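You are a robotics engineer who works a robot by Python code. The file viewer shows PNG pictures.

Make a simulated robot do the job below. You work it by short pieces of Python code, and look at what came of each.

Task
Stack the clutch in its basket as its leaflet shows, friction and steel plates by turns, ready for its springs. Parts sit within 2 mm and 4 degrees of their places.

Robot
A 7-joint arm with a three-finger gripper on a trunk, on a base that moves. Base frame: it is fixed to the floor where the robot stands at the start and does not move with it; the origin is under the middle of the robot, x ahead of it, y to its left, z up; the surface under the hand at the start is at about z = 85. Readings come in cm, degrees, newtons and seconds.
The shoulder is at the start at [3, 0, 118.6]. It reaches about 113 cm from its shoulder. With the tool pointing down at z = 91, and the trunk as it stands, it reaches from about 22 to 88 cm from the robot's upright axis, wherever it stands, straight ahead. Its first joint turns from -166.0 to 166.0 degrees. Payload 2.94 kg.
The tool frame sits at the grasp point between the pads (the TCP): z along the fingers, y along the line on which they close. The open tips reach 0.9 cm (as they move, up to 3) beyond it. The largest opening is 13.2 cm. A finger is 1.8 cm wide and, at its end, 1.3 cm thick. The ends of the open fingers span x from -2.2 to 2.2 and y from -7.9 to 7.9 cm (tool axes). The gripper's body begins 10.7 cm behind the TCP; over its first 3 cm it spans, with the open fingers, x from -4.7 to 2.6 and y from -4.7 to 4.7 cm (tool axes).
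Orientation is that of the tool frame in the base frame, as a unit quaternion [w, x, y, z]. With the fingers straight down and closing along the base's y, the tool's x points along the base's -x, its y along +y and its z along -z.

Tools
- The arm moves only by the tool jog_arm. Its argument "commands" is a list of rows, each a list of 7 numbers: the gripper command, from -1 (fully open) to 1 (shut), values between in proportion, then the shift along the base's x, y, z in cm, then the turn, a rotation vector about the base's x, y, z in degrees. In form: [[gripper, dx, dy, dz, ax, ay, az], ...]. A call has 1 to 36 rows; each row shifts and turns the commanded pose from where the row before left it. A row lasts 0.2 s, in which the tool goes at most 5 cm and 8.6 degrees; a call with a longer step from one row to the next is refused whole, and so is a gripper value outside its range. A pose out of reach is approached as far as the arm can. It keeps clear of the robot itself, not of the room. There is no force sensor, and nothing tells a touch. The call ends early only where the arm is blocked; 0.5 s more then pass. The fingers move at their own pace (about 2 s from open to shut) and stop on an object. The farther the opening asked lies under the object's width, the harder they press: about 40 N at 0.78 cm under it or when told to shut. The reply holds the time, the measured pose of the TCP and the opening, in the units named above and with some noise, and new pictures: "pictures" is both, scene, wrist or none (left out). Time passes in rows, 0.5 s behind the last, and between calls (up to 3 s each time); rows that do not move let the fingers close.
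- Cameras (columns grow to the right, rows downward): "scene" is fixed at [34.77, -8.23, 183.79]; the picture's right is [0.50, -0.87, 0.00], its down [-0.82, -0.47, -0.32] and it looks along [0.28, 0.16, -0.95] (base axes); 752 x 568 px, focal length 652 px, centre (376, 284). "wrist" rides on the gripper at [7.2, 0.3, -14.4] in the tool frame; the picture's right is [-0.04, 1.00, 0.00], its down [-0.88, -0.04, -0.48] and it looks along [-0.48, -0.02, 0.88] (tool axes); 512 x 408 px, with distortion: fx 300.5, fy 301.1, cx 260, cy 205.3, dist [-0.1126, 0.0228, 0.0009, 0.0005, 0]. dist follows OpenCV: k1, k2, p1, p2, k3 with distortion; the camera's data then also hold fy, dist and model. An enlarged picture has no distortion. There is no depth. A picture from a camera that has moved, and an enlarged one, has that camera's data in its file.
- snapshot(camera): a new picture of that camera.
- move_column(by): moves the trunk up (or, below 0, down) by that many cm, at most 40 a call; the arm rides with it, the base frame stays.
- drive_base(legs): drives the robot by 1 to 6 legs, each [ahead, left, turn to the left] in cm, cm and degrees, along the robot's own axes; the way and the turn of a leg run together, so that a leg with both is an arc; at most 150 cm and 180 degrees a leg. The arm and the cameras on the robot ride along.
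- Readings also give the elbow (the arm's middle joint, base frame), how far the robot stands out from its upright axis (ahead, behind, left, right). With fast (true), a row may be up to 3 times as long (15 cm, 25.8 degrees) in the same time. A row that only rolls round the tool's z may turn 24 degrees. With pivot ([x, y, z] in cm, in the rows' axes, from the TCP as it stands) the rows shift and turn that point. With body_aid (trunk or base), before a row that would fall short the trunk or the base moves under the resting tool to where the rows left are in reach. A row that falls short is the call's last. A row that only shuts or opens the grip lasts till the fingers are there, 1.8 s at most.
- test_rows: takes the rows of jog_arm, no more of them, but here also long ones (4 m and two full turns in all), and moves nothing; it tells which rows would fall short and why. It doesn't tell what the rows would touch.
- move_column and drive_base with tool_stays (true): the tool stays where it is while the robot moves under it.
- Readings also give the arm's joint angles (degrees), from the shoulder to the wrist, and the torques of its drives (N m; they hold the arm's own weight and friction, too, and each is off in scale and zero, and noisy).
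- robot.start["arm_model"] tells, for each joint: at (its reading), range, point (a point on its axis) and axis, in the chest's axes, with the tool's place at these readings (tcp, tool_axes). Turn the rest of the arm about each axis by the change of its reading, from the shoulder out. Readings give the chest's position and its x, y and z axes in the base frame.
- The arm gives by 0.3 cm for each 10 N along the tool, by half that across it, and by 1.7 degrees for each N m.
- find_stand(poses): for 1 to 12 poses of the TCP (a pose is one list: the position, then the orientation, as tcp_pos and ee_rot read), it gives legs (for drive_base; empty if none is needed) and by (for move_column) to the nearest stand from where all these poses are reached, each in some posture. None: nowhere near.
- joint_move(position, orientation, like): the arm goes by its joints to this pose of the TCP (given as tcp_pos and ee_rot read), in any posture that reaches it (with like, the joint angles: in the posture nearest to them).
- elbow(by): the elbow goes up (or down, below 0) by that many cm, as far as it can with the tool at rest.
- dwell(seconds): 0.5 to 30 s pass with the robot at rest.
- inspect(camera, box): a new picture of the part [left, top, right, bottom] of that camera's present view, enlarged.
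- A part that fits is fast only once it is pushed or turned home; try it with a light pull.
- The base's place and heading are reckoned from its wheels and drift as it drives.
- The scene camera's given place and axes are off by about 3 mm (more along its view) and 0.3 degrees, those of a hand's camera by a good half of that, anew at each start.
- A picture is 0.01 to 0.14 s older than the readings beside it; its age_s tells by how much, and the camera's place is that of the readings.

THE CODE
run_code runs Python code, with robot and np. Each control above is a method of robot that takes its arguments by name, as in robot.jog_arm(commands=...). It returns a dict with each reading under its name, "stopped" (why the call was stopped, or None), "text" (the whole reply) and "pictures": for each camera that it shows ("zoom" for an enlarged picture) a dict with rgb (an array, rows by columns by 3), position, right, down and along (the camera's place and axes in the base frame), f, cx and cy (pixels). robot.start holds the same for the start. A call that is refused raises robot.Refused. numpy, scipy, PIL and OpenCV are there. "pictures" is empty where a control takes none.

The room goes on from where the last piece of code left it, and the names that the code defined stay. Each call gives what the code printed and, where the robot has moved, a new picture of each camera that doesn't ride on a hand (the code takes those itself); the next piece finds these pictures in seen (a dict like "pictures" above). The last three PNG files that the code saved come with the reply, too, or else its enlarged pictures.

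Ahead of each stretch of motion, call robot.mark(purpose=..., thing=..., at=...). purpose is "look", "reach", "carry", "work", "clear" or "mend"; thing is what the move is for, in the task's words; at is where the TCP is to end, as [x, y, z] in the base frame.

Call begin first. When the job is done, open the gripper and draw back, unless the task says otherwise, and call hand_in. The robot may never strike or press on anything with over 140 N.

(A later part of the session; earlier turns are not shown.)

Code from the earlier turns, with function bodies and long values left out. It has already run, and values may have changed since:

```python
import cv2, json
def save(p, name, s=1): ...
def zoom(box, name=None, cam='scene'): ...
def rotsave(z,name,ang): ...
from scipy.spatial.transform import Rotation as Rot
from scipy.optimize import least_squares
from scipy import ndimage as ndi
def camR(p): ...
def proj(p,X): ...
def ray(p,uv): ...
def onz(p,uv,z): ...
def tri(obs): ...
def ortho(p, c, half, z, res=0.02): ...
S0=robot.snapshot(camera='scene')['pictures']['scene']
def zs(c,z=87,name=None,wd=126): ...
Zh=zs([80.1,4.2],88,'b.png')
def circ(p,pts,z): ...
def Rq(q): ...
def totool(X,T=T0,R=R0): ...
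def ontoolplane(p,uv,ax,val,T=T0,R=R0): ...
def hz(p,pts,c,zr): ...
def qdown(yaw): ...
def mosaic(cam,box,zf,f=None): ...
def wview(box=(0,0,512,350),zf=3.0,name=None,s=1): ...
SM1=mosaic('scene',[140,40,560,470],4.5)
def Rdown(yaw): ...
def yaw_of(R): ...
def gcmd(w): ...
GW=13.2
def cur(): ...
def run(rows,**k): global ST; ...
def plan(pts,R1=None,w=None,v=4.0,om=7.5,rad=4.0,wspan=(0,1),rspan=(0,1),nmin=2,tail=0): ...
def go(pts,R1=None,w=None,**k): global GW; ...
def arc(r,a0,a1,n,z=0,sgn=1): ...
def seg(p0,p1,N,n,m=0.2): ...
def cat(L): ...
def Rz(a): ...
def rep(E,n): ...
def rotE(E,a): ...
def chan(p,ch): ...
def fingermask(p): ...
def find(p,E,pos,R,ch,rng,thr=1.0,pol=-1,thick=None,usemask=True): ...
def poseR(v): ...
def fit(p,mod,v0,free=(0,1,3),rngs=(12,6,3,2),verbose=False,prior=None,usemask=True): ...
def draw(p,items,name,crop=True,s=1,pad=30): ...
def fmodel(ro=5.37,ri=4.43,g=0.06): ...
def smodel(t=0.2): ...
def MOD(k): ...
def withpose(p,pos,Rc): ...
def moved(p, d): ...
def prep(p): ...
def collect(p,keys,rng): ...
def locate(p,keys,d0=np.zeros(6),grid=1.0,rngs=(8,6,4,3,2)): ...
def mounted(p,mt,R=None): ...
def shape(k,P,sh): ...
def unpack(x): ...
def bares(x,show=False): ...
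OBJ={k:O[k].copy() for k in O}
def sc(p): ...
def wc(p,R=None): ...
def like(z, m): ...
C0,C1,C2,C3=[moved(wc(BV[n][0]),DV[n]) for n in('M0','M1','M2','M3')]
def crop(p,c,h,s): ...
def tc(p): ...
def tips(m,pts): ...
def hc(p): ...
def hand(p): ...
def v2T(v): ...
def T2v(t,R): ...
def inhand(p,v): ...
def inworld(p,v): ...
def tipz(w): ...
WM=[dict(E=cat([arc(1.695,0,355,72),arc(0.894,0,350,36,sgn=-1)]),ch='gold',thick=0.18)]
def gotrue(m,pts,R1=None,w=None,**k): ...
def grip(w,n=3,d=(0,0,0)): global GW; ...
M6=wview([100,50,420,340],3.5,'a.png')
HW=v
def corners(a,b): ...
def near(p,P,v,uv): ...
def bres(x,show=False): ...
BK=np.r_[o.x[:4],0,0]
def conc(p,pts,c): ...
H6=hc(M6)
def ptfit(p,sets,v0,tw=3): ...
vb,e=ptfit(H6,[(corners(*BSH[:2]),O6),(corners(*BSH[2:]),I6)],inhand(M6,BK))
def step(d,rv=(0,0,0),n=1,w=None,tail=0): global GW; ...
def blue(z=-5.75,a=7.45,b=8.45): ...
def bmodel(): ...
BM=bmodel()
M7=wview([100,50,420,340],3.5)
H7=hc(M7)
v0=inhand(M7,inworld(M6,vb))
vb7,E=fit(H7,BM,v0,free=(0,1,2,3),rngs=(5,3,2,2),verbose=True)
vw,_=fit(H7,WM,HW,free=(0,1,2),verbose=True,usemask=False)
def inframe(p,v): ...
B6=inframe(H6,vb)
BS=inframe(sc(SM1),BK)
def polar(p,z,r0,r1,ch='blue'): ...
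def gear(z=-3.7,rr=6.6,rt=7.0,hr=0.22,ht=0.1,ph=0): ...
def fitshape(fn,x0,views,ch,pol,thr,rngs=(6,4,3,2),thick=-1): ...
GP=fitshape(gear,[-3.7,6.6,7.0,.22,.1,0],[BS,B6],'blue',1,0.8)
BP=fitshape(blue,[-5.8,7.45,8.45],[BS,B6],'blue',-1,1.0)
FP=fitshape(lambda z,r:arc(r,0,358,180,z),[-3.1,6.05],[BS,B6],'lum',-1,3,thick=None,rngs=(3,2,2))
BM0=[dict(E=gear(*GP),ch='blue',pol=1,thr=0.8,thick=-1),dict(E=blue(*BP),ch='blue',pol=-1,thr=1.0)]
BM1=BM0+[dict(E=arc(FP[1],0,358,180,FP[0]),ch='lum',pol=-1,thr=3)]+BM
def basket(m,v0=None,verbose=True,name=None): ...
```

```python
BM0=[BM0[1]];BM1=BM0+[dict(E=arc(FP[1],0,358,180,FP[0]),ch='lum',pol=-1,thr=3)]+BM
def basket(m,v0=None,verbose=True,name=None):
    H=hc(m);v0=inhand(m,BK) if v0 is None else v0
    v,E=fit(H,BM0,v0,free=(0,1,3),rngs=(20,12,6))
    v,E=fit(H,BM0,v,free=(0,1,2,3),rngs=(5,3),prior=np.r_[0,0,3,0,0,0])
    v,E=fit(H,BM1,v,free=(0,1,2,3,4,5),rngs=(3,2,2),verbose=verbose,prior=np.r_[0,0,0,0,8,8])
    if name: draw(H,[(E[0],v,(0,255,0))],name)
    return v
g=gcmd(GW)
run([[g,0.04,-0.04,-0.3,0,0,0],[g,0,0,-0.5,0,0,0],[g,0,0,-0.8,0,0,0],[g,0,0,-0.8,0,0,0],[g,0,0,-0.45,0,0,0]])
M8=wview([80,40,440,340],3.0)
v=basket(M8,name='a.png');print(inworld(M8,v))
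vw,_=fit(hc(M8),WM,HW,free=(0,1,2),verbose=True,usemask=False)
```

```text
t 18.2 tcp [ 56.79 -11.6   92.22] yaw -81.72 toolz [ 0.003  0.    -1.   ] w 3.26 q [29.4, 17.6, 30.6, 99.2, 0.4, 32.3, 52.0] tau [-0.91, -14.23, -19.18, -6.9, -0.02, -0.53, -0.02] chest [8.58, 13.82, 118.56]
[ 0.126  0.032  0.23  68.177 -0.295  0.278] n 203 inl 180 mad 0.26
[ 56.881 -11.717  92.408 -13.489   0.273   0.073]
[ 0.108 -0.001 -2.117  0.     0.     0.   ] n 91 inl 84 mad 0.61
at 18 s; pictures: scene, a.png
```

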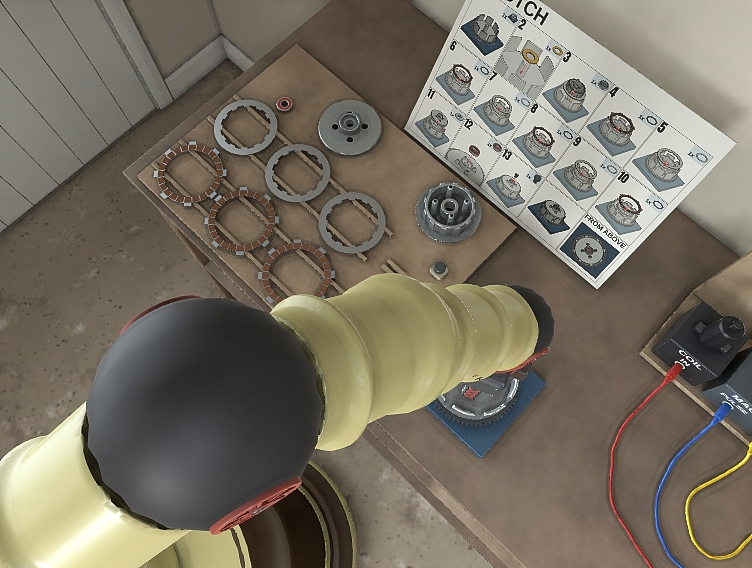

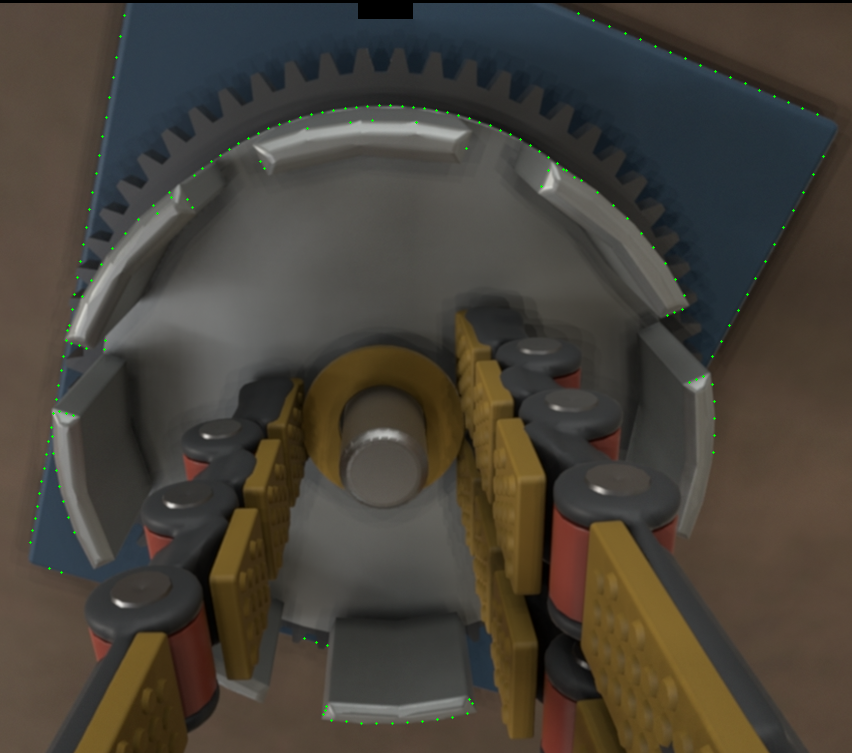

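```python
robot.mark(purpose='clear',thing='thrust washer',at=[56.8,-11.6,97.5])
grip(4.4,3,(0,0,0.3))
c=circ(sc(Zh),[[170,310],[565,310],[368,487],[368,128]],86.3);print(c)
HUBC=c[0]
robot.mark(purpose='reach',thing='hub',at=[HUBC[0],HUBC[1],90.4])
T,_=cur()
go([[T[0],T[1],99],[HUBC[0],HUBC[1],99],[HUBC[0],HUBC[1],94]],Rdown(-29),w=9.8,wspan=(0.2,1),rspan=(0.15,0.9),rad=3)
M9=wview([90,60,430,330],3.5,'a.png')
Zb2=zs([57,-11.7],90,'b.png',140)
```

```text
t 19.0 tcp [ 56.95 -11.73  92.3 ] yaw -81.81 toolz [-0.     0.003 -1.   ] w 4.37 q [29.3, 17.6, 30.5, 99.0, 0.2, 32.7, 52.2] tau [-1.46, -16.54, -21.45, -7.24, 0.18, -0.38, -0.09] chest [8.55, 13.76, 118.5]
(array([79.744,  4.261]), np.float64(5.403203938595857), array([ 0.008,  0.008, -0.008, -0.008]))
t 22.5 tcp [79.58  4.41 93.95] yaw -29.18 toolz [ 0.  0. -1.] w 9.81 q [8.0, 36.7, 20.9, 73.2, 0.1, 48.8, 21.2] tau [-1.7, -22.72, -25.63, -9.66, 0.22, -0.21, -0.05] chest [8.78, 14.02, 118.59]
at 22 s; pictures: scene, a.png, b.png
```

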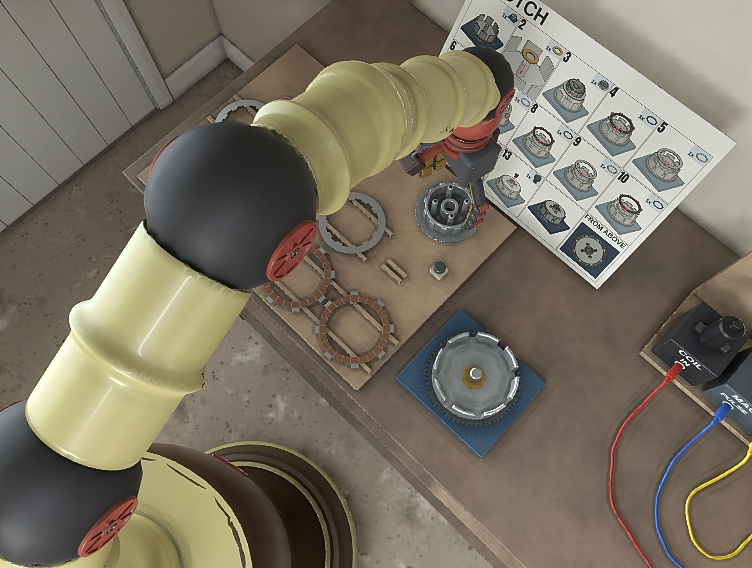

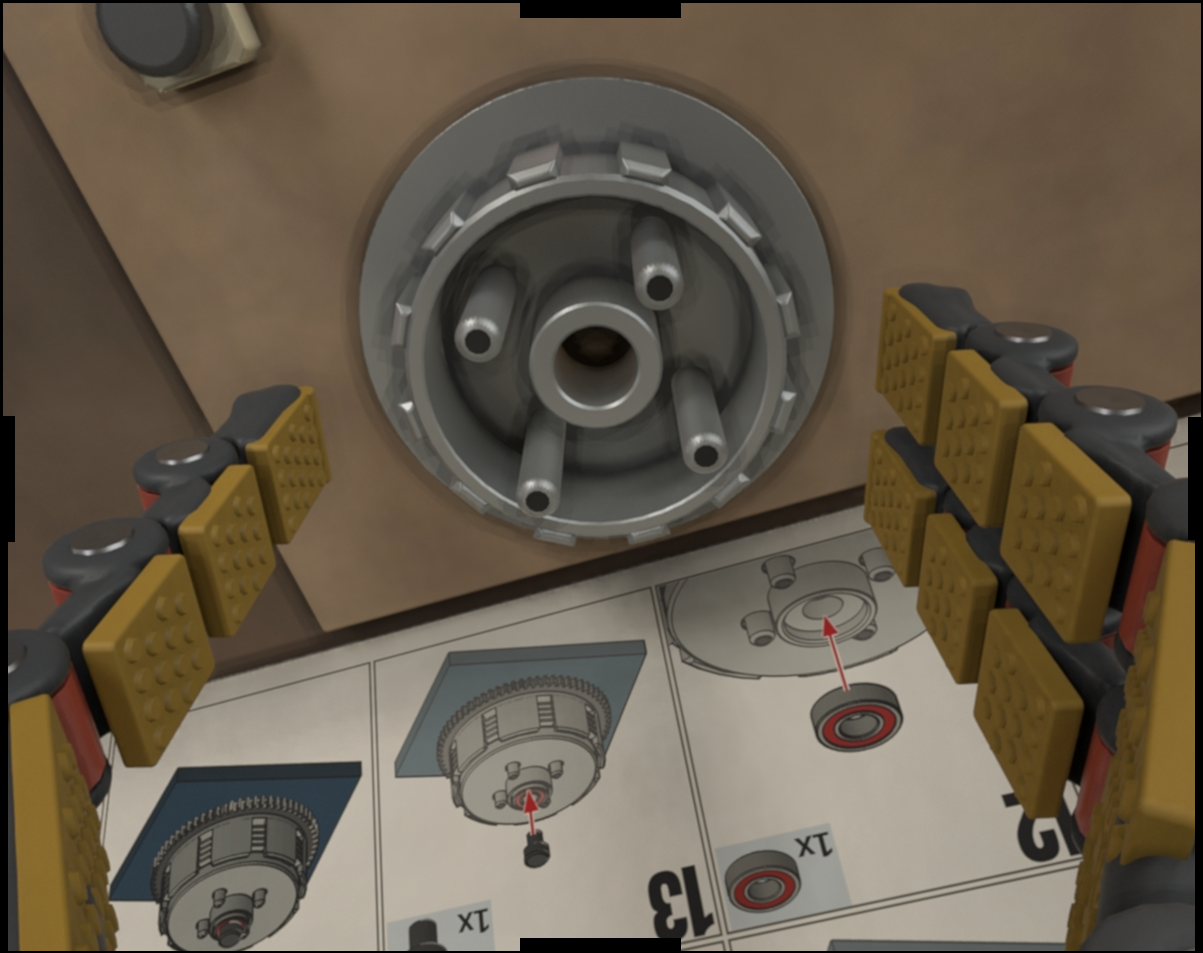

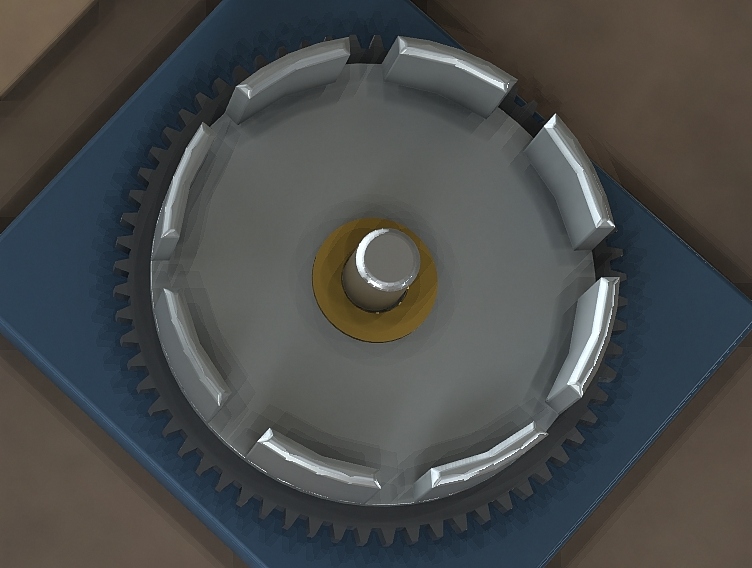

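```python
H9=hc(M9)
def spot(p,uv,r):
    u,v=int(round(uv[0])),int(round(uv[1]));a=p['rgb'][v-r:v+r+1,u-r:u+r+1].astype(float).mean(2)
    c=np.median(a[r-2:r+3,r-2:r+3]);lab,_=ndi.label(np.abs(a-c)<14);m=ndi.binary_opening(lab==lab[r,r],iterations=2);y,x=np.nonzero(m);return (x.mean()+u-r,y.mean()+v-r)
p9=[spot(M9,q,18) for q in [(659,288),(478,341),(537,501),(706,455)]];ph=[spot(Zh,q,14) for q in [[379,154],[477,240],[385,326],[287,240]]];print(p9,ph)
POST=np.array([Rz(90*k)@[2.5,0,0] for k in range(4)])
FL=[dict(E=arc(5.4,0,357,120),ch='gray',thr=1.0,thick=-1)]
vpost,e=ptfit(H9,[(POST,p9)],inhand(M9,np.r_[HUBC,90.4,31,0,0]),tw=10);print('posts',vpost,e,inworld(M9,vpost))
vps,e=ptfit(sc(Zh),[(POST,np.array(ph)+.5)],np.r_[HUBC,90.4,31,0,0],tw=100);print('posts scene',vps,e)
vfl,E=fit(H9,[dict(E=arc(5.4,0,357,120),ch='gray',thr=1.0)],vpost-[0,0,4.05,0,0,0],free=(0,1,2),verbose=True,rngs=(14,8,4,2));print(inworld(M9,vfl))
HB=inframe(H9,np.r_[vfl[:3],vpost[3:]])
print('drum inner top',conc(HB,[[596,195],[425,365],[768,365],[600,522]],[0,0]),'outer',conc(HB,[[596,173],[409,360],[785,360],[600,536]],[0,0]))
print('boss',conc(HB,[[596,302],[530,363],[662,363],[596,427]],[0,0]))
print('spline top outer',conc(HB,[[510,172],[560,160],[620,156],[672,166],[392,325],[800,315],[555,545],[648,542]],[0,0]))
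draw(H9,[(E[0],vfl,(0,255,0)),(POST,vpost,(255,0,0))],'a.png',s=2)
tips(M9,[(314,388),(330,479),(885,290),(876,388),(872,434),(864,520)])
```

```text
[(np.float64(659.3169164882227), np.float64(287.76873661670237)), (np.float64(477.48130841121497), np.float64(341.3411214953271)), (np.float64(537.2), np.float64(500.96307692307687)), (np.float64(705.6448863636364), np.float64(455.6875))] [(np.float64(378.6878306878307), np.float64(154.84656084656083)), (np.float64(476.3152709359606), np.float64(240.01970443349754)), (np.float64(385.02912621359224), np.float64(326.24271844660194)), (np.float64(287.25252525252523), np.float64(239.84848484848484))]
posts [ 0.291 -0.074 -3.559 59.23   0.02   0.138] 0.067663606651346 [79.858  4.067 90.289 29.987 -0.002  0.001]
posts scene [79.78   4.282 90.218 29.946 -0.    -0.   ] 0.04209345388358506
[ 0.26  -0.073 -7.563 59.23   0.02   0.138] n 119 inl 116 mad 0.16
[79.839  4.077 86.285 29.987 -0.002  0.001]
drum inner top (array([21.998,  7.237]), array([0., 0., 0., 0.])) outer (array([21.998,  7.237]), array([0., 0., 0., 0.]))
boss (array([21.998,  7.237]), array([0., 0., 0., 0.]))
spline top outer (array([21.998,  7.237]), array([0., 0., 0., 0., 0., 0., 0., 0.]))
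w 9.81 dz from opening 16.34370148931767 tip z 1.8907694480008779 x [ 0.815 -0.956  2.124  0.391 -0.484 -2.236] y [-4.917 -4.944  4.877  4.878  4.882  4.881]
   dz from x 16.201393553886927 tip z 1.7484615125701346 x [ 0.868 -0.887  2.166  0.447 -0.42  -2.156] y [-4.871 -4.898  4.837  4.838  4.843  4.842]
at 22 s; pictures: a.png
```

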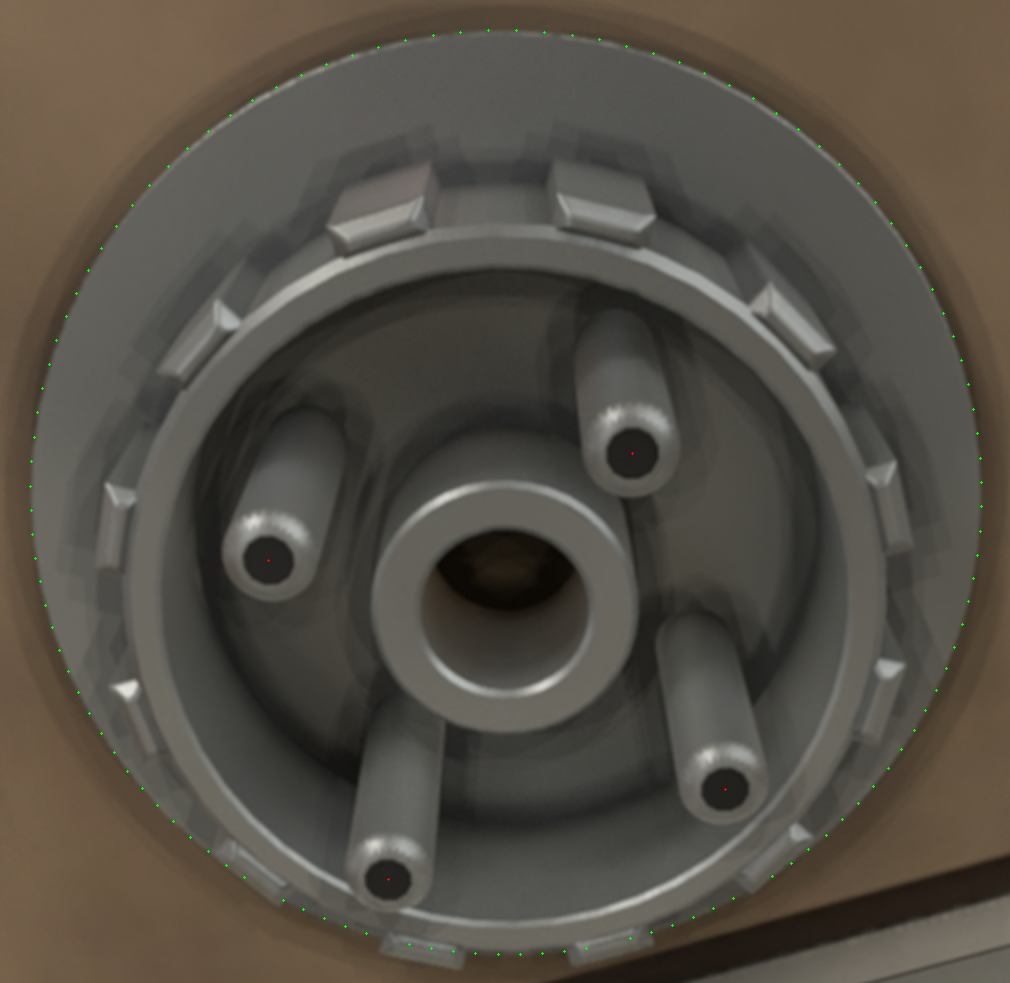

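```python
def tipz(w): return -3.52+np.sqrt(6.1**2-(w/2-2)**2)
def conc(p,pts,c,z0=0):
    o=least_squares(lambda x:np.linalg.norm(onz(p,np.array(pts,float),x[0])[:,:2]-c,axis=1)-x[1],[z0,2]);return o.x,np.round(o.fun,3)
HB=inframe(H9,vpost)
print('drum inner top',conc(HB,[[596,195],[425,365],[768,365],[600,522]],[0,0],-1.6),'outer',conc(HB,[[596,173],[409,360],[785,360],[600,536]],[0,0],-1.6))
print('boss',conc(HB,[[596,302],[530,363],[662,363],[596,427]],[0,0],-1.8))
print('spline top outer',conc(HB,[[510,172],[560,160],[620,156],[672,166],[392,325],[800,315],[555,545],[648,542]],[0,0],-1.8))
print('post dia',np.linalg.norm(np.diff(onz(HB,[[634,283],[684,283]],-0.2),axis=0)))
# leaflet plane
A=tri([(sc(SM1),proj(SM1,onz(S0,[405,129],85))),(C1,[688,714])])[0]
B=tri([(wc(M9),[645,641]),(sc(Zh),[594,127])]);print(A,B)
n=Rz(-14)@[1,0,0];print('across from hub',(A-np.r_[HUBC,0])@n,(B[0]-np.r_[HUBC,0])@n,B[0][2])
B=tri([(wc(M9),[829,616]),(sc(Zh),[480,13])]);print(B,(B[0]-np.r_[HUBC,0])@n)
```

```text
drum inner top (array([-1.554,  3.548]), array([ 0.004, -0.026,  0.017,  0.005])) outer (array([-1.604,  3.916]), array([ 0.029, -0.059,  0.003,  0.026]))
boss (array([-1.882,  1.383]), array([-0.003, -0.007,  0.012, -0.002]))
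spline top outer (array([-1.609,  4.275]), array([-0.001, -0.045,  0.002,  0.048, -0.032,  0.027,  0.009, -0.007]))
post dia 0.922373872386669
[90.332 18.329 85.218] (array([86.823,  1.189, 87.875]), [array([0.2, 0.3]), array([-0.1,  0.3])])
across from hub 6.869705848284587 7.611950001234353 87.87534439516716
(array([88.175,  5.475, 88.333]), [array([-1.3, -1. ]), array([ 0. , -1.4])]) 7.88615062175983
at 22 s; pictures: none, as the robot has not moved
```

```python
def rel(pts,rv=(0,0,0),w=None,**k):
    T,R=cur()
    return go([T+np.array(p) for p in pts],Rot.from_rotvec(np.radians(rv)).as_matrix()@R,w,**k)
def want(m,v,pos,yaw,level=True):
    """shift and turn of the hand (base axes) after which the thing v (hand frame now) lies level at pos, yaw in the hand frame"""
    t,R=hand(m);Ro=R@poseR(v);Rn=Ro@Rz(-yaw)
    if not level: Rn=Rz(v[3]-yaw)@R
    return R@v[:3]-Rn@np.array(pos),np.degrees(Rot.from_matrix(Rn@R.T).as_rotvec())
d,rv=want(M9,vpost,[-0.65,0,-1.45],93);print(d,rv)
robot.mark(purpose='reach',thing='hub',at=list(map(float,cur()[0]+d)))
rel([d],rv,w=7.1)
M10=wview([150,100,370,300],4,'a.png')
def posts(m,v0,r=16,tw=10,use=(0,1,2,3),name=None):
    H=hc(m);q=proj(H,POST@poseR(v0).T+v0[:3]);g=cv2.GaussianBlur(m['rgb'].astype(np.float32).mean(2),(0,0),1.0);out=[]
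    for i in use:
        rad=H['f']*0.25/np.linalg.norm(POST[i]@poseR(v0).T+v0[:3]-H['position'])
        yy,xx=np.mgrid[-25:26,-25:26];rr=np.hypot(xx,yy);K=((rr>rad+1)&(rr<rad+4))*1.0;K/=K.sum();K2=(rr<rad-1)*1.0;K-=K2/K2.sum()
        u,v=np.round(q[i]).astype(int);S=cv2.filter2D(g,-1,K)[v-r:v+r+1,u-r:u+r+1];a,b=np.unravel_index(S.argmax(),S.shape)
        out.append(spot(m,(u-r+b,v-r+a),int(rad+6)))
    v,e=ptfit(H,[(POST,out)],v0,tw=tw);print('posts',v,'err %.2f'%e)
    if name: draw(H,[(POST,v,(255,0,0))],name,s=2,pad=150)
    return v
vp10=posts(M10,np.r_[-0.65,0,-1.45,93,0,0])
```

```text
[ 0.52  -0.791 -2.108] [  0.114   0.082 -33.77 ]
t 24.1 tcp [80.14  3.6  91.81] yaw -62.93 toolz [-0.002  0.004 -1.   ] w 7.12 q [8.7, 39.1, 21.2, 71.5, 0.4, 48.1, 53.9] tau [-1.5, -23.99, -25.49, -9.66, 0.22, -0.38, -0.05] chest [8.81, 14.01, 118.59]
posts [-0.712  0.025 -1.402 92.843 -0.004  0.001] err 0.10
at 24 s; pictures: scene, a.png
```

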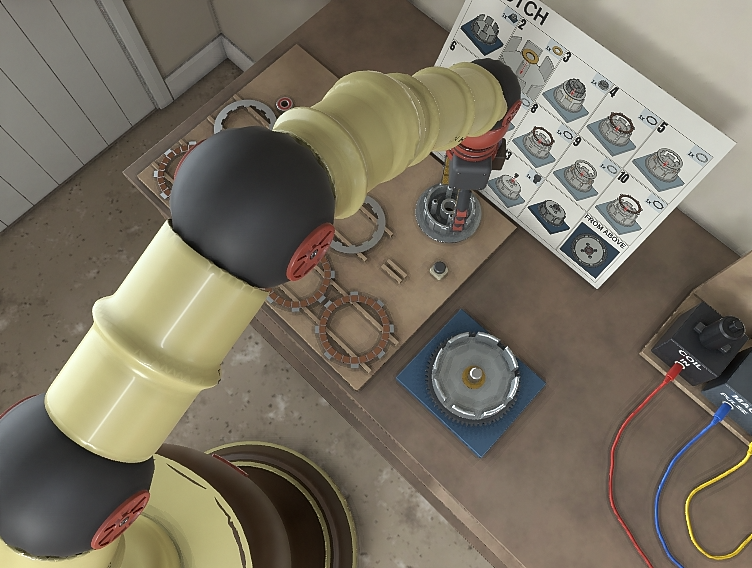

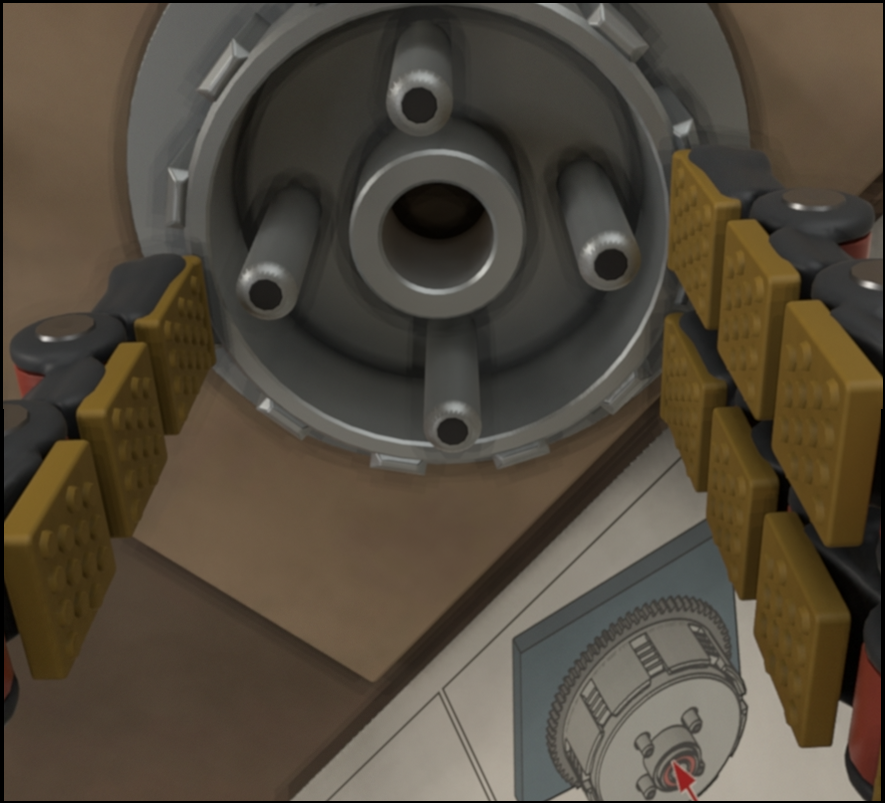

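```python
grip(5.2,5,tuple(Rz(-63)@[-0.05,0.02,0.05]))
M11=wview([150,100,370,300],4,'a.png')
vp11=posts(M11,vp10)
```

```text
t 25.9 tcp [80.16  3.49 91.92] yaw -62.93 toolz [-0.003  0.002 -1.   ] w 5.82 q [8.6, 38.9, 21.2, 71.6, 0.1, 48.0, 54.1] tau [-2.26, -23.7, -26.08, -9.74, 0.15, 0.01, -0.02] chest [8.81, 14.0, 118.59]
posts [-0.69  -0.029 -1.492 92.819 -0.01   0.011] err 0.25
at 26 s; pictures: scene, a.png
```

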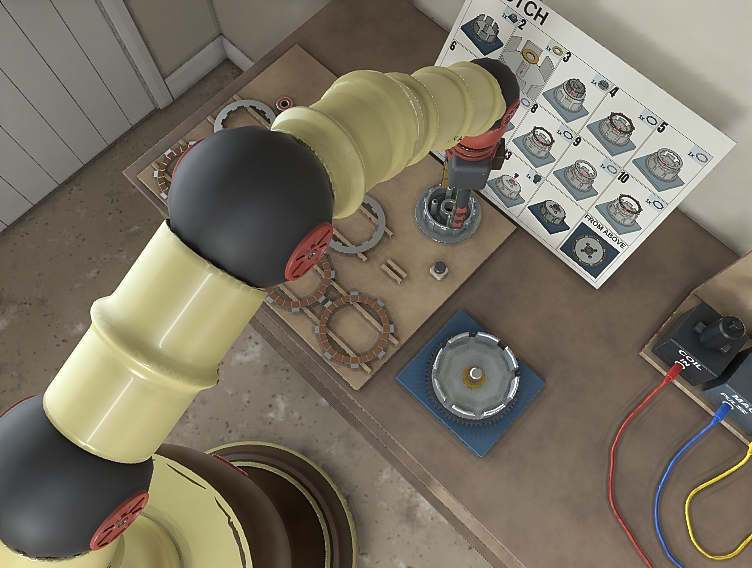

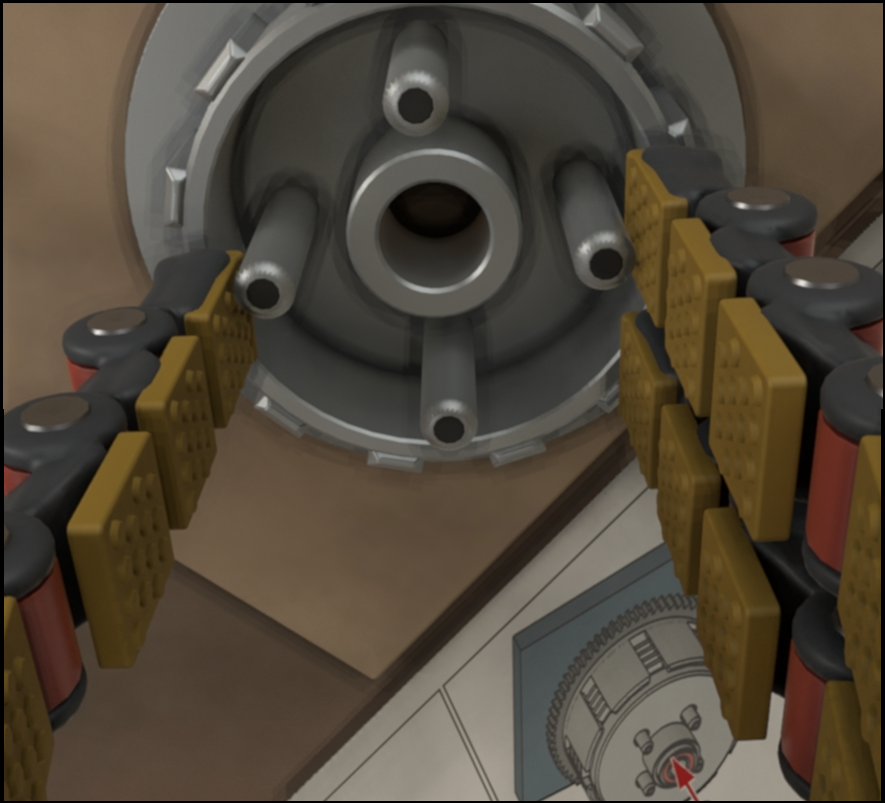

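```python
hp=np.array([56.9,-11.72,0])-Rz(-61.35)@[-0.69,-0.03,0]
robot.mark(purpose='carry',thing='hub',at=[hp[0],hp[1],95.3])
rel([[-0.2,0,3.0]],v=1.5)
M12=wview([140,70,380,300],3.6,'a.png')
vp12=posts(M12,vp11,tw=0.1)
vfl,E=fit(hc(M12),[dict(E=arc(5.4,0,357,120,z=-4.0),ch='gray',thr=1.0)],vp12,free=(0,1,2),verbose=True,rngs=(8,4,2))
```

```text
t 27.3 tcp [80.    3.63 94.8 ] yaw -62.93 toolz [-0.003 -0.001 -1.   ] w 5.82 q [8.6, 36.5, 20.5, 72.5, 0.1, 50.2, 54.2] tau [-1.26, -23.89, -27.25, -10.83, 0.14, -0.21, -0.01] chest [8.81, 14.01, 118.59]
posts [-0.695 -0.028 -1.474 92.781 -0.169  0.342] err 0.06
[-0.66  -0.017 -1.503 92.781 -0.169  0.342] n 68 inl 62 mad 0.38
at 27 s; pictures: scene, a.png
```

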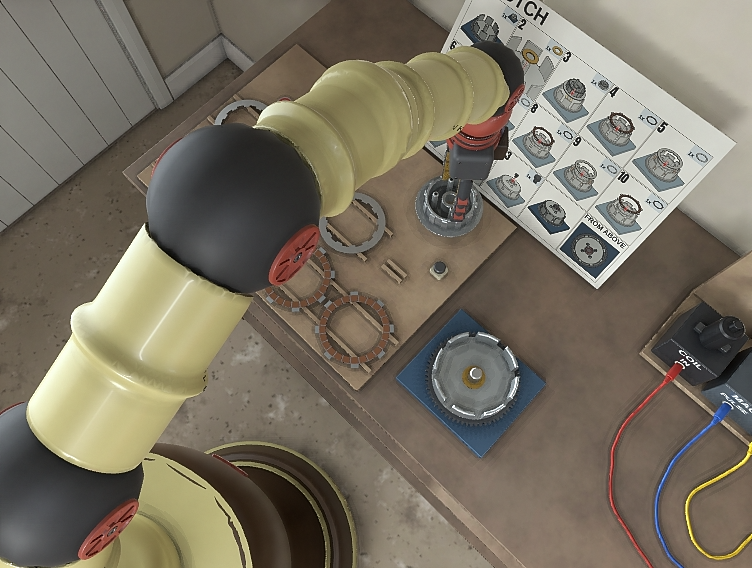

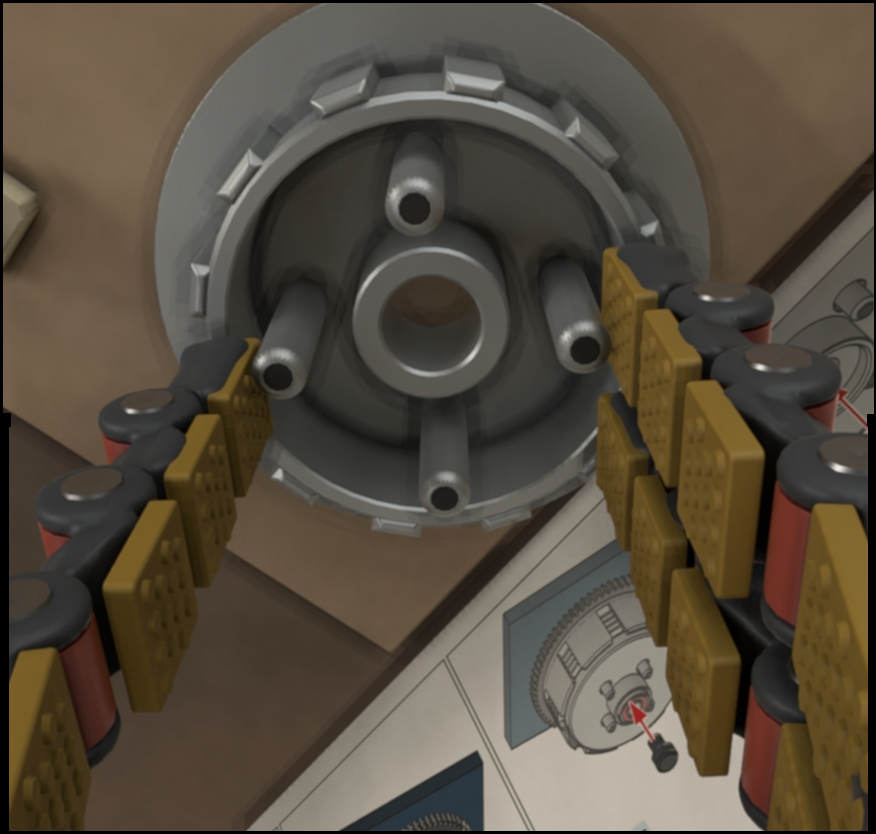

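```python
T,_=cur()
go([[T[0]-1.5,T[1]-0.5,100.8],[hp[0]+0.05,hp[1],100.8],[hp[0]+0.05,hp[1],99.2]],Rdown(-61.3),v=3.2,rad=3)
M13=wview([100,20,420,320],3.3)
vb=basket(M13,name='a.png');print(inworld(M13,vb))
def hubfit(m,v0):
    vp=posts(m,v0,tw=0.3);H=hc(m)
    _,(P,uv,n)=fit(H,[dict(E=arc(5.4,0,357,120,z=-4.0),ch='lum',pol=0,thr=1.0)],vp,free=(0,1),verbose=True,rngs=(4,2,2))
    return vp
vp13=hubfit(M13,vp12)
def relto(vb,v):
    t,R=v2T(vb);return T2v(R.T@(v[:3]-t),R.T@poseR(v))
x=relto(vb,vp13);print('posts in basket',x,'hub foot',x[:3]+poseR(x)@[0,0,-4.4])
G13=zs([57,-11.7],92,'b.png',140)
```

```text
t 31.2 tcp [ 57.31 -12.3   99.28] yaw -61.18 toolz [ 0.001  0.002 -1.   ] w 5.82 q [29.7, 12.2, 28.3, 98.5, 0.1, 40.8, 31.3] tau [-1.19, -17.17, -22.88, -8.98, 0.24, -0.35, -0.1] chest [8.58, 13.84, 118.47]
[-0.647 -0.04  -6.806 47.643 -0.103  0.265] n 234 inl 210 mad 0.37
[ 56.851 -11.775  92.456 -13.516   0.261   0.224]
posts [-0.697 -0.026 -1.458 92.764 -0.308  0.6  ] err 0.04
[-0.653  0.006 -1.458 92.764 -0.308  0.6  ] n 81 inl 80 mad 0.41
posts in basket [-0.047  0.058  5.348 45.121  0.109  0.377] hub foot [-0.076  0.066  0.948]
at 31 s; pictures: scene, a.png, b.png
```

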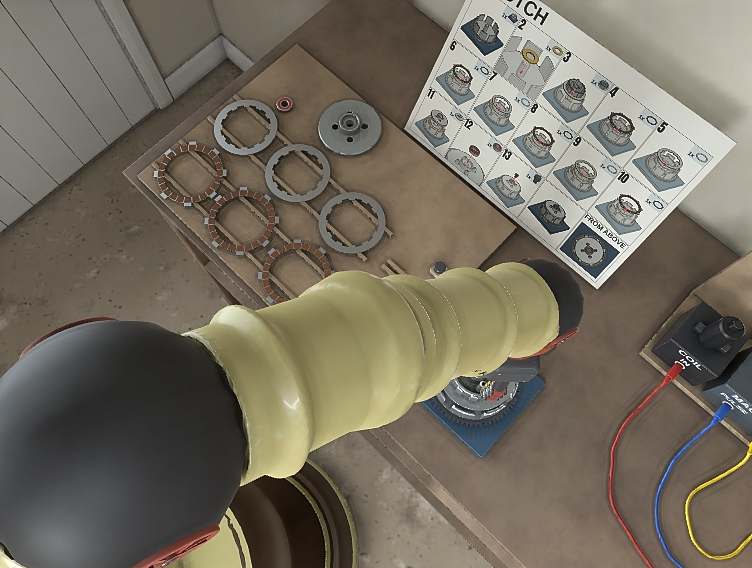

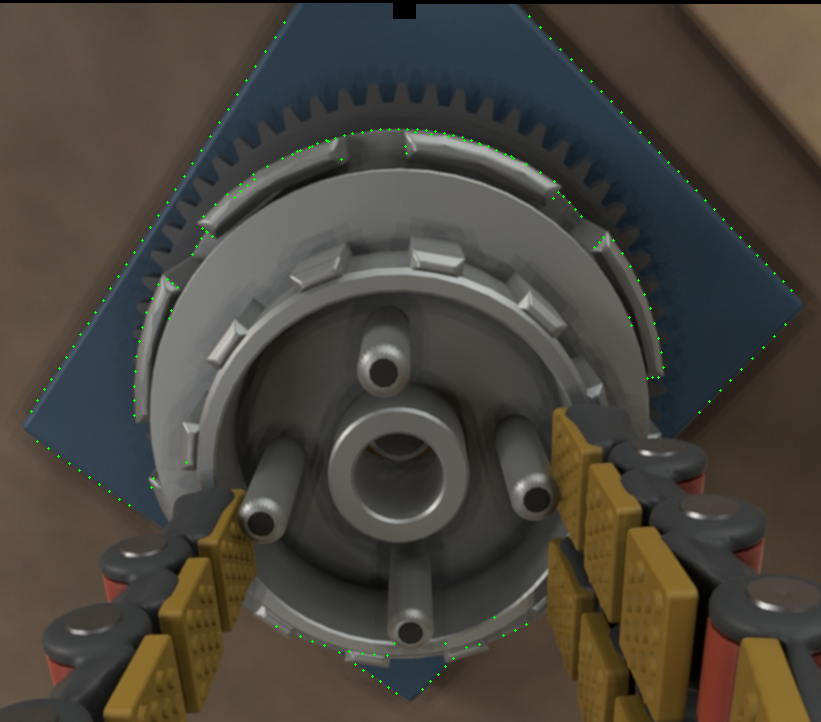

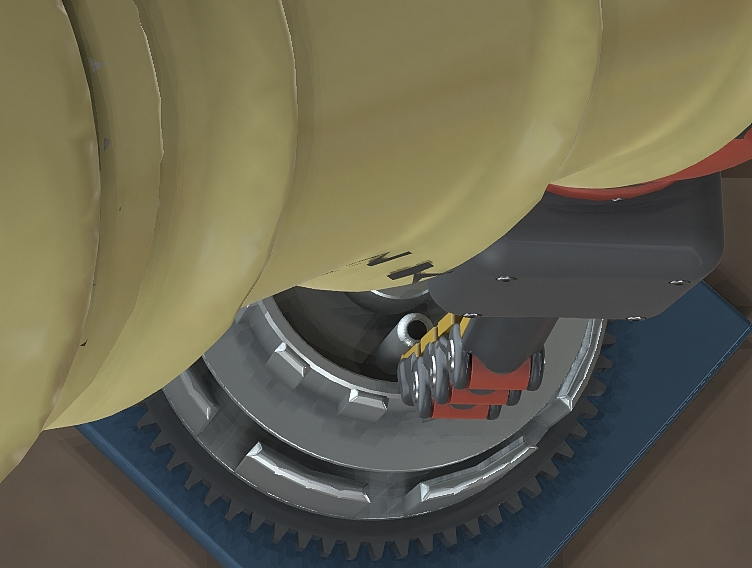

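```python
c=Rz(-13.5)@[0.03,-0.05,0];g=gcmd(GW)
run([[g,c[0],c[1],-0.4,0,0,0],[g,0,0,-0.5,0,0,0],[g,0,0,-0.5,0,0,0],[g,0,0,-0.4,0,0,0]])
M14=wview([90,20,430,320],3.0)
vb=basket(M14,name='a.png');print(inworld(M14,vb))
vp14=hubfit(M14,vp13);x=relto(vb,vp14);print('posts in basket',x,'hub foot',x[:3]+poseR(x)@[0,0,-4.4])
```

```text
t 32.4 tcp [ 57.29 -12.34  97.44] yaw -61.18 toolz [ 0.001  0.002 -1.   ] w 5.82 q [29.7, 13.4, 29.2, 98.3, 0.1, 38.9, 31.4] tau [-1.85, -17.63, -23.14, -8.43, 0.13, -0.34, -0.09] chest [8.59, 13.83, 118.47]
[-0.674 -0.042 -5.065 47.658 -0.099  0.28 ] n 248 inl 213 mad 0.33
[ 56.858 -11.847  92.257 -13.504   0.269   0.254]
posts [-0.691 -0.025 -1.451 92.748 -0.442  1.021] err 0.06
[-0.656  0.058 -1.451 92.748 -0.442  1.021] n 79 inl 46 mad 1.17
posts in basket [-0.016  0.033  3.613 45.09   0.316  0.753] hub foot [-0.074  0.057 -0.786]
at 32 s; pictures: scene, a.png
```

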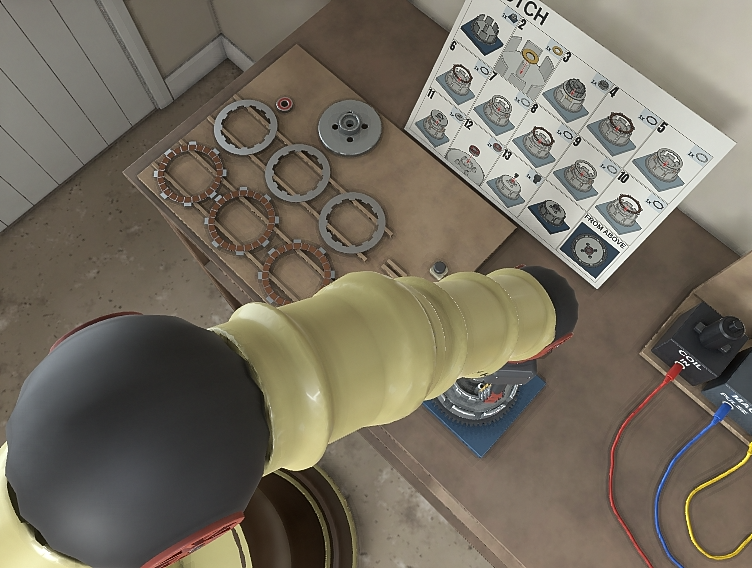

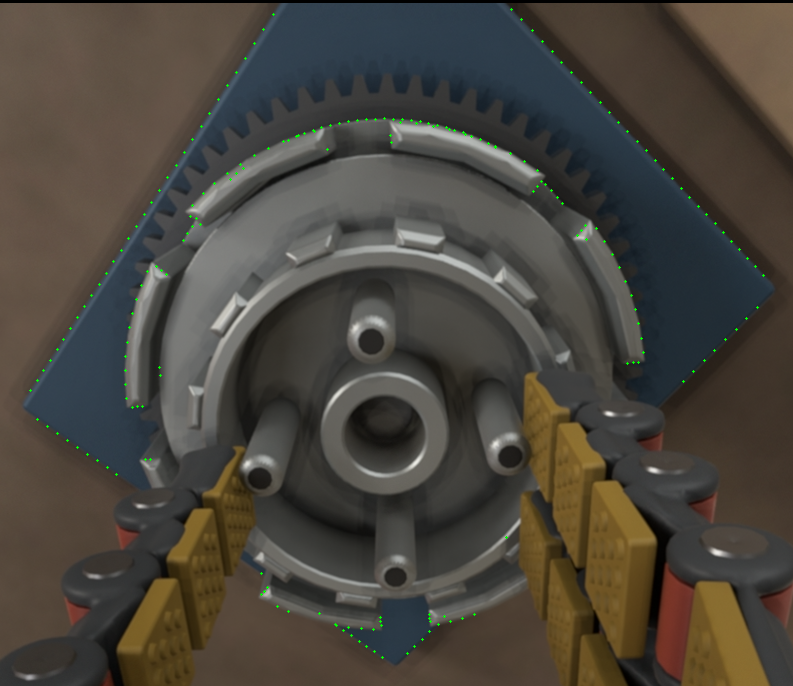

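```python
run([[g,0,0,-0.6,0,0,0],[g,0,0,-0.7,0,0,0],[g,0,0,-0.6,0,0,0],[g,0,0,-0.35,0,0,0]])
M15=wview([90,20,430,320],3.0)
vb=basket(M15,name='a.png');print(inworld(M15,vb))
vp15=posts(M15,vp14,tw=0.3);x=relto(vb,vp15);print('posts in basket',x,'hub foot',x[:3]+poseR(x)@[0,0,-4.4])
```

```text
t 33.4 tcp [ 57.23 -12.47  95.43] yaw -61.18 toolz [-0.001  0.003 -1.   ] w 5.82 q [29.8, 15.0, 30.3, 97.8, 0.1, 36.8, 31.3] tau [-2.02, -15.86, -21.81, -8.38, 0.0, -0.91, -0.04] chest [8.56, 13.85, 118.48]
[-0.712 -0.005 -2.992 47.686 -0.109  0.221] n 244 inl 209 mad 0.36
[ 56.986 -11.741  92.277 -13.379   0.123   0.256]
posts [-0.692 -0.025 -1.45  92.743 -0.463  1.018] err 0.06
posts in basket [-0.007 -0.026  1.543 45.057  0.351  0.798] hub foot [-0.068  0.001 -2.857]
at 33 s; pictures: scene, a.png
```

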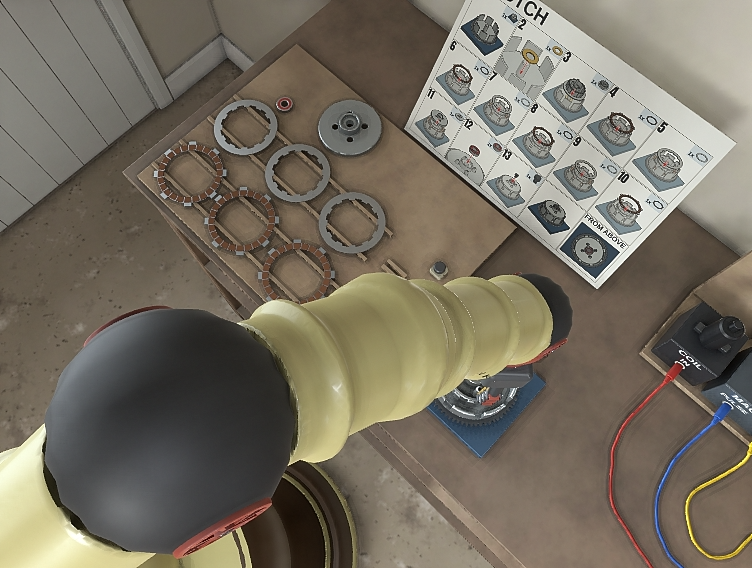

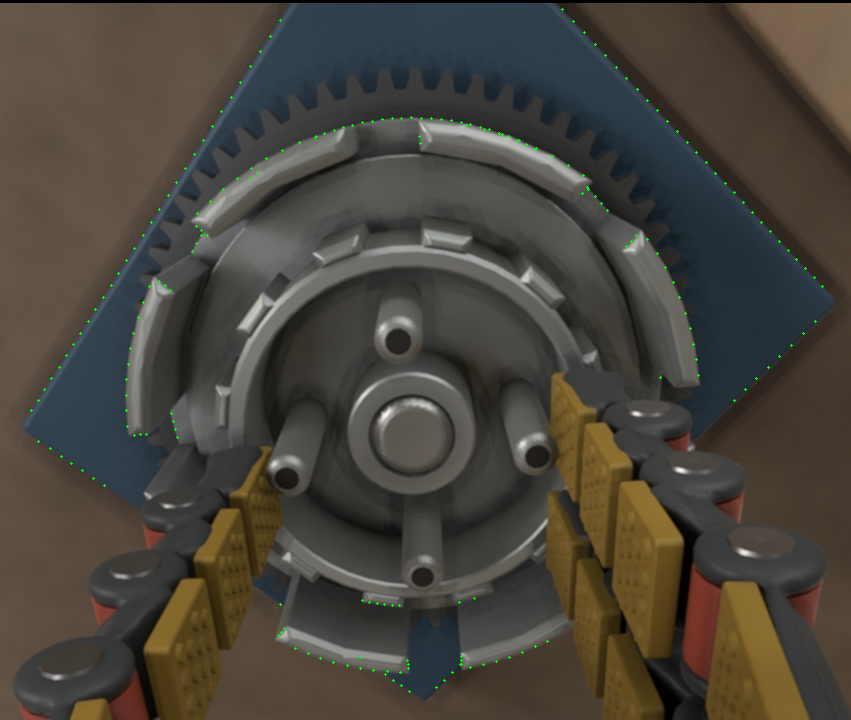

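```python
robot.mark(purpose='clear',thing='hub',at=[57.2,-12.4,98.5])
grip(6.6,3,(0,0,0.1))
def overplate(k,psi,yoff,z):
    c=OBJ[k][:3]-Rz(psi)@[0,yoff,0];return np.array([c[0],c[1],z])
p1=overplate('F1',-81.46,-0.185,91.3)
robot.mark(purpose='reach',thing='friction plate 1',at=[p1[0],p1[1],88.3])
T,_=cur()
go([[T[0],T[1],99.3],[p1[0],p1[1],97.5],p1],Rdown(-81.46),w=12.1,wspan=(0.1,1),rspan=(0.1,0.9),rad=3,tail=1)
M16=wview([100,50,420,330],3.3)
def platefit(m,k,v0,free=(0,1,2,3,4,5),name=None,rngs=(10,6,3,2)):
    H=hc(m);v,E=fit(H,MOD(k),v0,free=(0,1,3),rngs=rngs[:2])
    v,E=fit(H,MOD(k),v,free=free,rngs=rngs[1:],verbose=True)
    if name: draw(H,[(E[0],v,(0,255,0))],name,pad=80)
    return v
vf=platefit(M16,'F1',inhand(M16,OBJ['F1']),name='a.png');print(inworld(M16,vf),OBJ['F1'])
```

```text
t 34.6 tcp [ 57.2  -12.47  95.45] yaw -61.18 toolz [-0.001  0.003 -1.   ] w 6.62 q [29.8, 15.0, 30.2, 97.8, 0.1, 36.8, 31.3] tau [-1.4, -16.16, -22.18, -8.2, 0.16, -0.12, -0.08] chest [8.56, 13.85, 118.47]
t 38.0 tcp [54.92  7.55 91.13] yaw -81.40 toolz [-0.003 -0.003 -1.   ] w 12.17 q [8.4, 8.6, 36.8, 108.5, -0.2, 26.1, 73.0] tau [-2.28, -14.36, -20.4, -6.27, 0.17, -0.43, -0.01] chest [8.48, 13.97, 118.53]
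[ 0.046 -0.11  -4.081 67.374  0.185 -0.063] n 384 inl 383 mad 0.36
[ 54.9     7.349  87.09  -13.922  -0.054  -0.032] [ 54.91    7.383  87.06  -13.96    0.001   0.041]
at 38 s; pictures: scene, a.png
```

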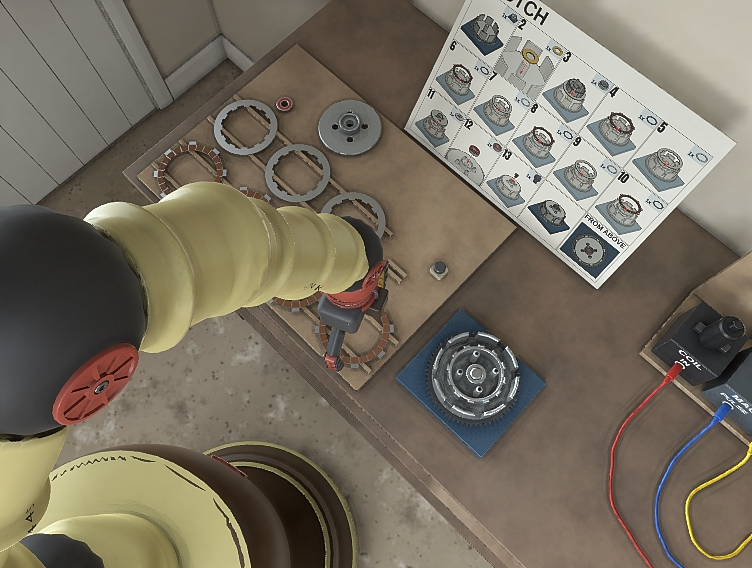

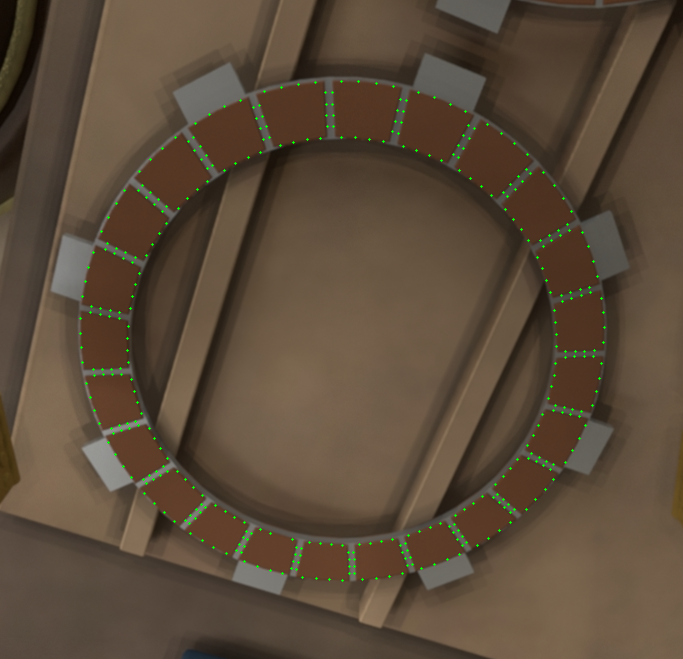

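```python
def sposts(z,v0,r=12):
    p=sc(z);q=proj(p,POST@poseR(v0).T+v0[:3]);g=cv2.GaussianBlur(z['rgb'].astype(np.float32).mean(2),(0,0),1.0);out=[]
    rad=p['f']*0.25/np.linalg.norm(v0[:3]-p['position'])
    yy,xx=np.mgrid[-25:26,-25:26];rr=np.hypot(xx,yy);K=((rr>rad+1)&(rr<rad+4))*1.0;K/=K.sum();K2=(rr<rad-1)*1.0;K-=K2/K2.sum();S=cv2.filter2D(g,-1,K)
    for i in range(4):
        u,v=np.round(q[i]).astype(int);s=S[v-r:v+r+1,u-r:u+r+1];a,b=np.unravel_index(s.argmax(),s.shape);out.append(spot(z,(u-r+b,v-r+a),int(rad+5)))
    o=least_squares(lambda x:near(p,POST,np.r_[x[:2],v0[2],x[2],0,0],np.array(out)+.5),v0[[0,1,3]]);print('scene posts',o.x,np.std(o.fun).round(2));return o.x
Z=zs([57,-11.7],92,'b.png',126);HY=sposts(Z,np.r_[BK[:2],BK[2]+1.54,31.5,0,0])
d,rv=want(M16,vf,[0,-0.185,-1.21],67.5);print(d,rv)
rel([d],rv,v=1.5)
M17=wview([100,70,420,330],3.3)
vf=platefit(M17,'F1',np.r_[0,-.185,-1.21,67.5,0,0],name='a.png')
```

```text
scene posts [ 56.895 -11.723  31.621] 0.14
[ 0.069 -0.035 -2.87 ] [-0.034 -0.192 -0.126]
t 39.1 tcp [55.16  7.43 88.28] yaw -81.40 toolz [ 0.003 -0.003 -1.   ] w 12.17 q [8.3, 11.3, 38.6, 107.3, -0.5, 22.4, 73.4] tau [-1.29, -14.35, -19.8, -5.82, 0.0, -0.52, -0.02] chest [8.47, 13.97, 118.54]
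[ 0.015 -0.231 -1.181 67.39  -0.197  0.168] n 384 inl 361 mad 0.33
at 39 s; pictures: scene, b.png, a.png
```

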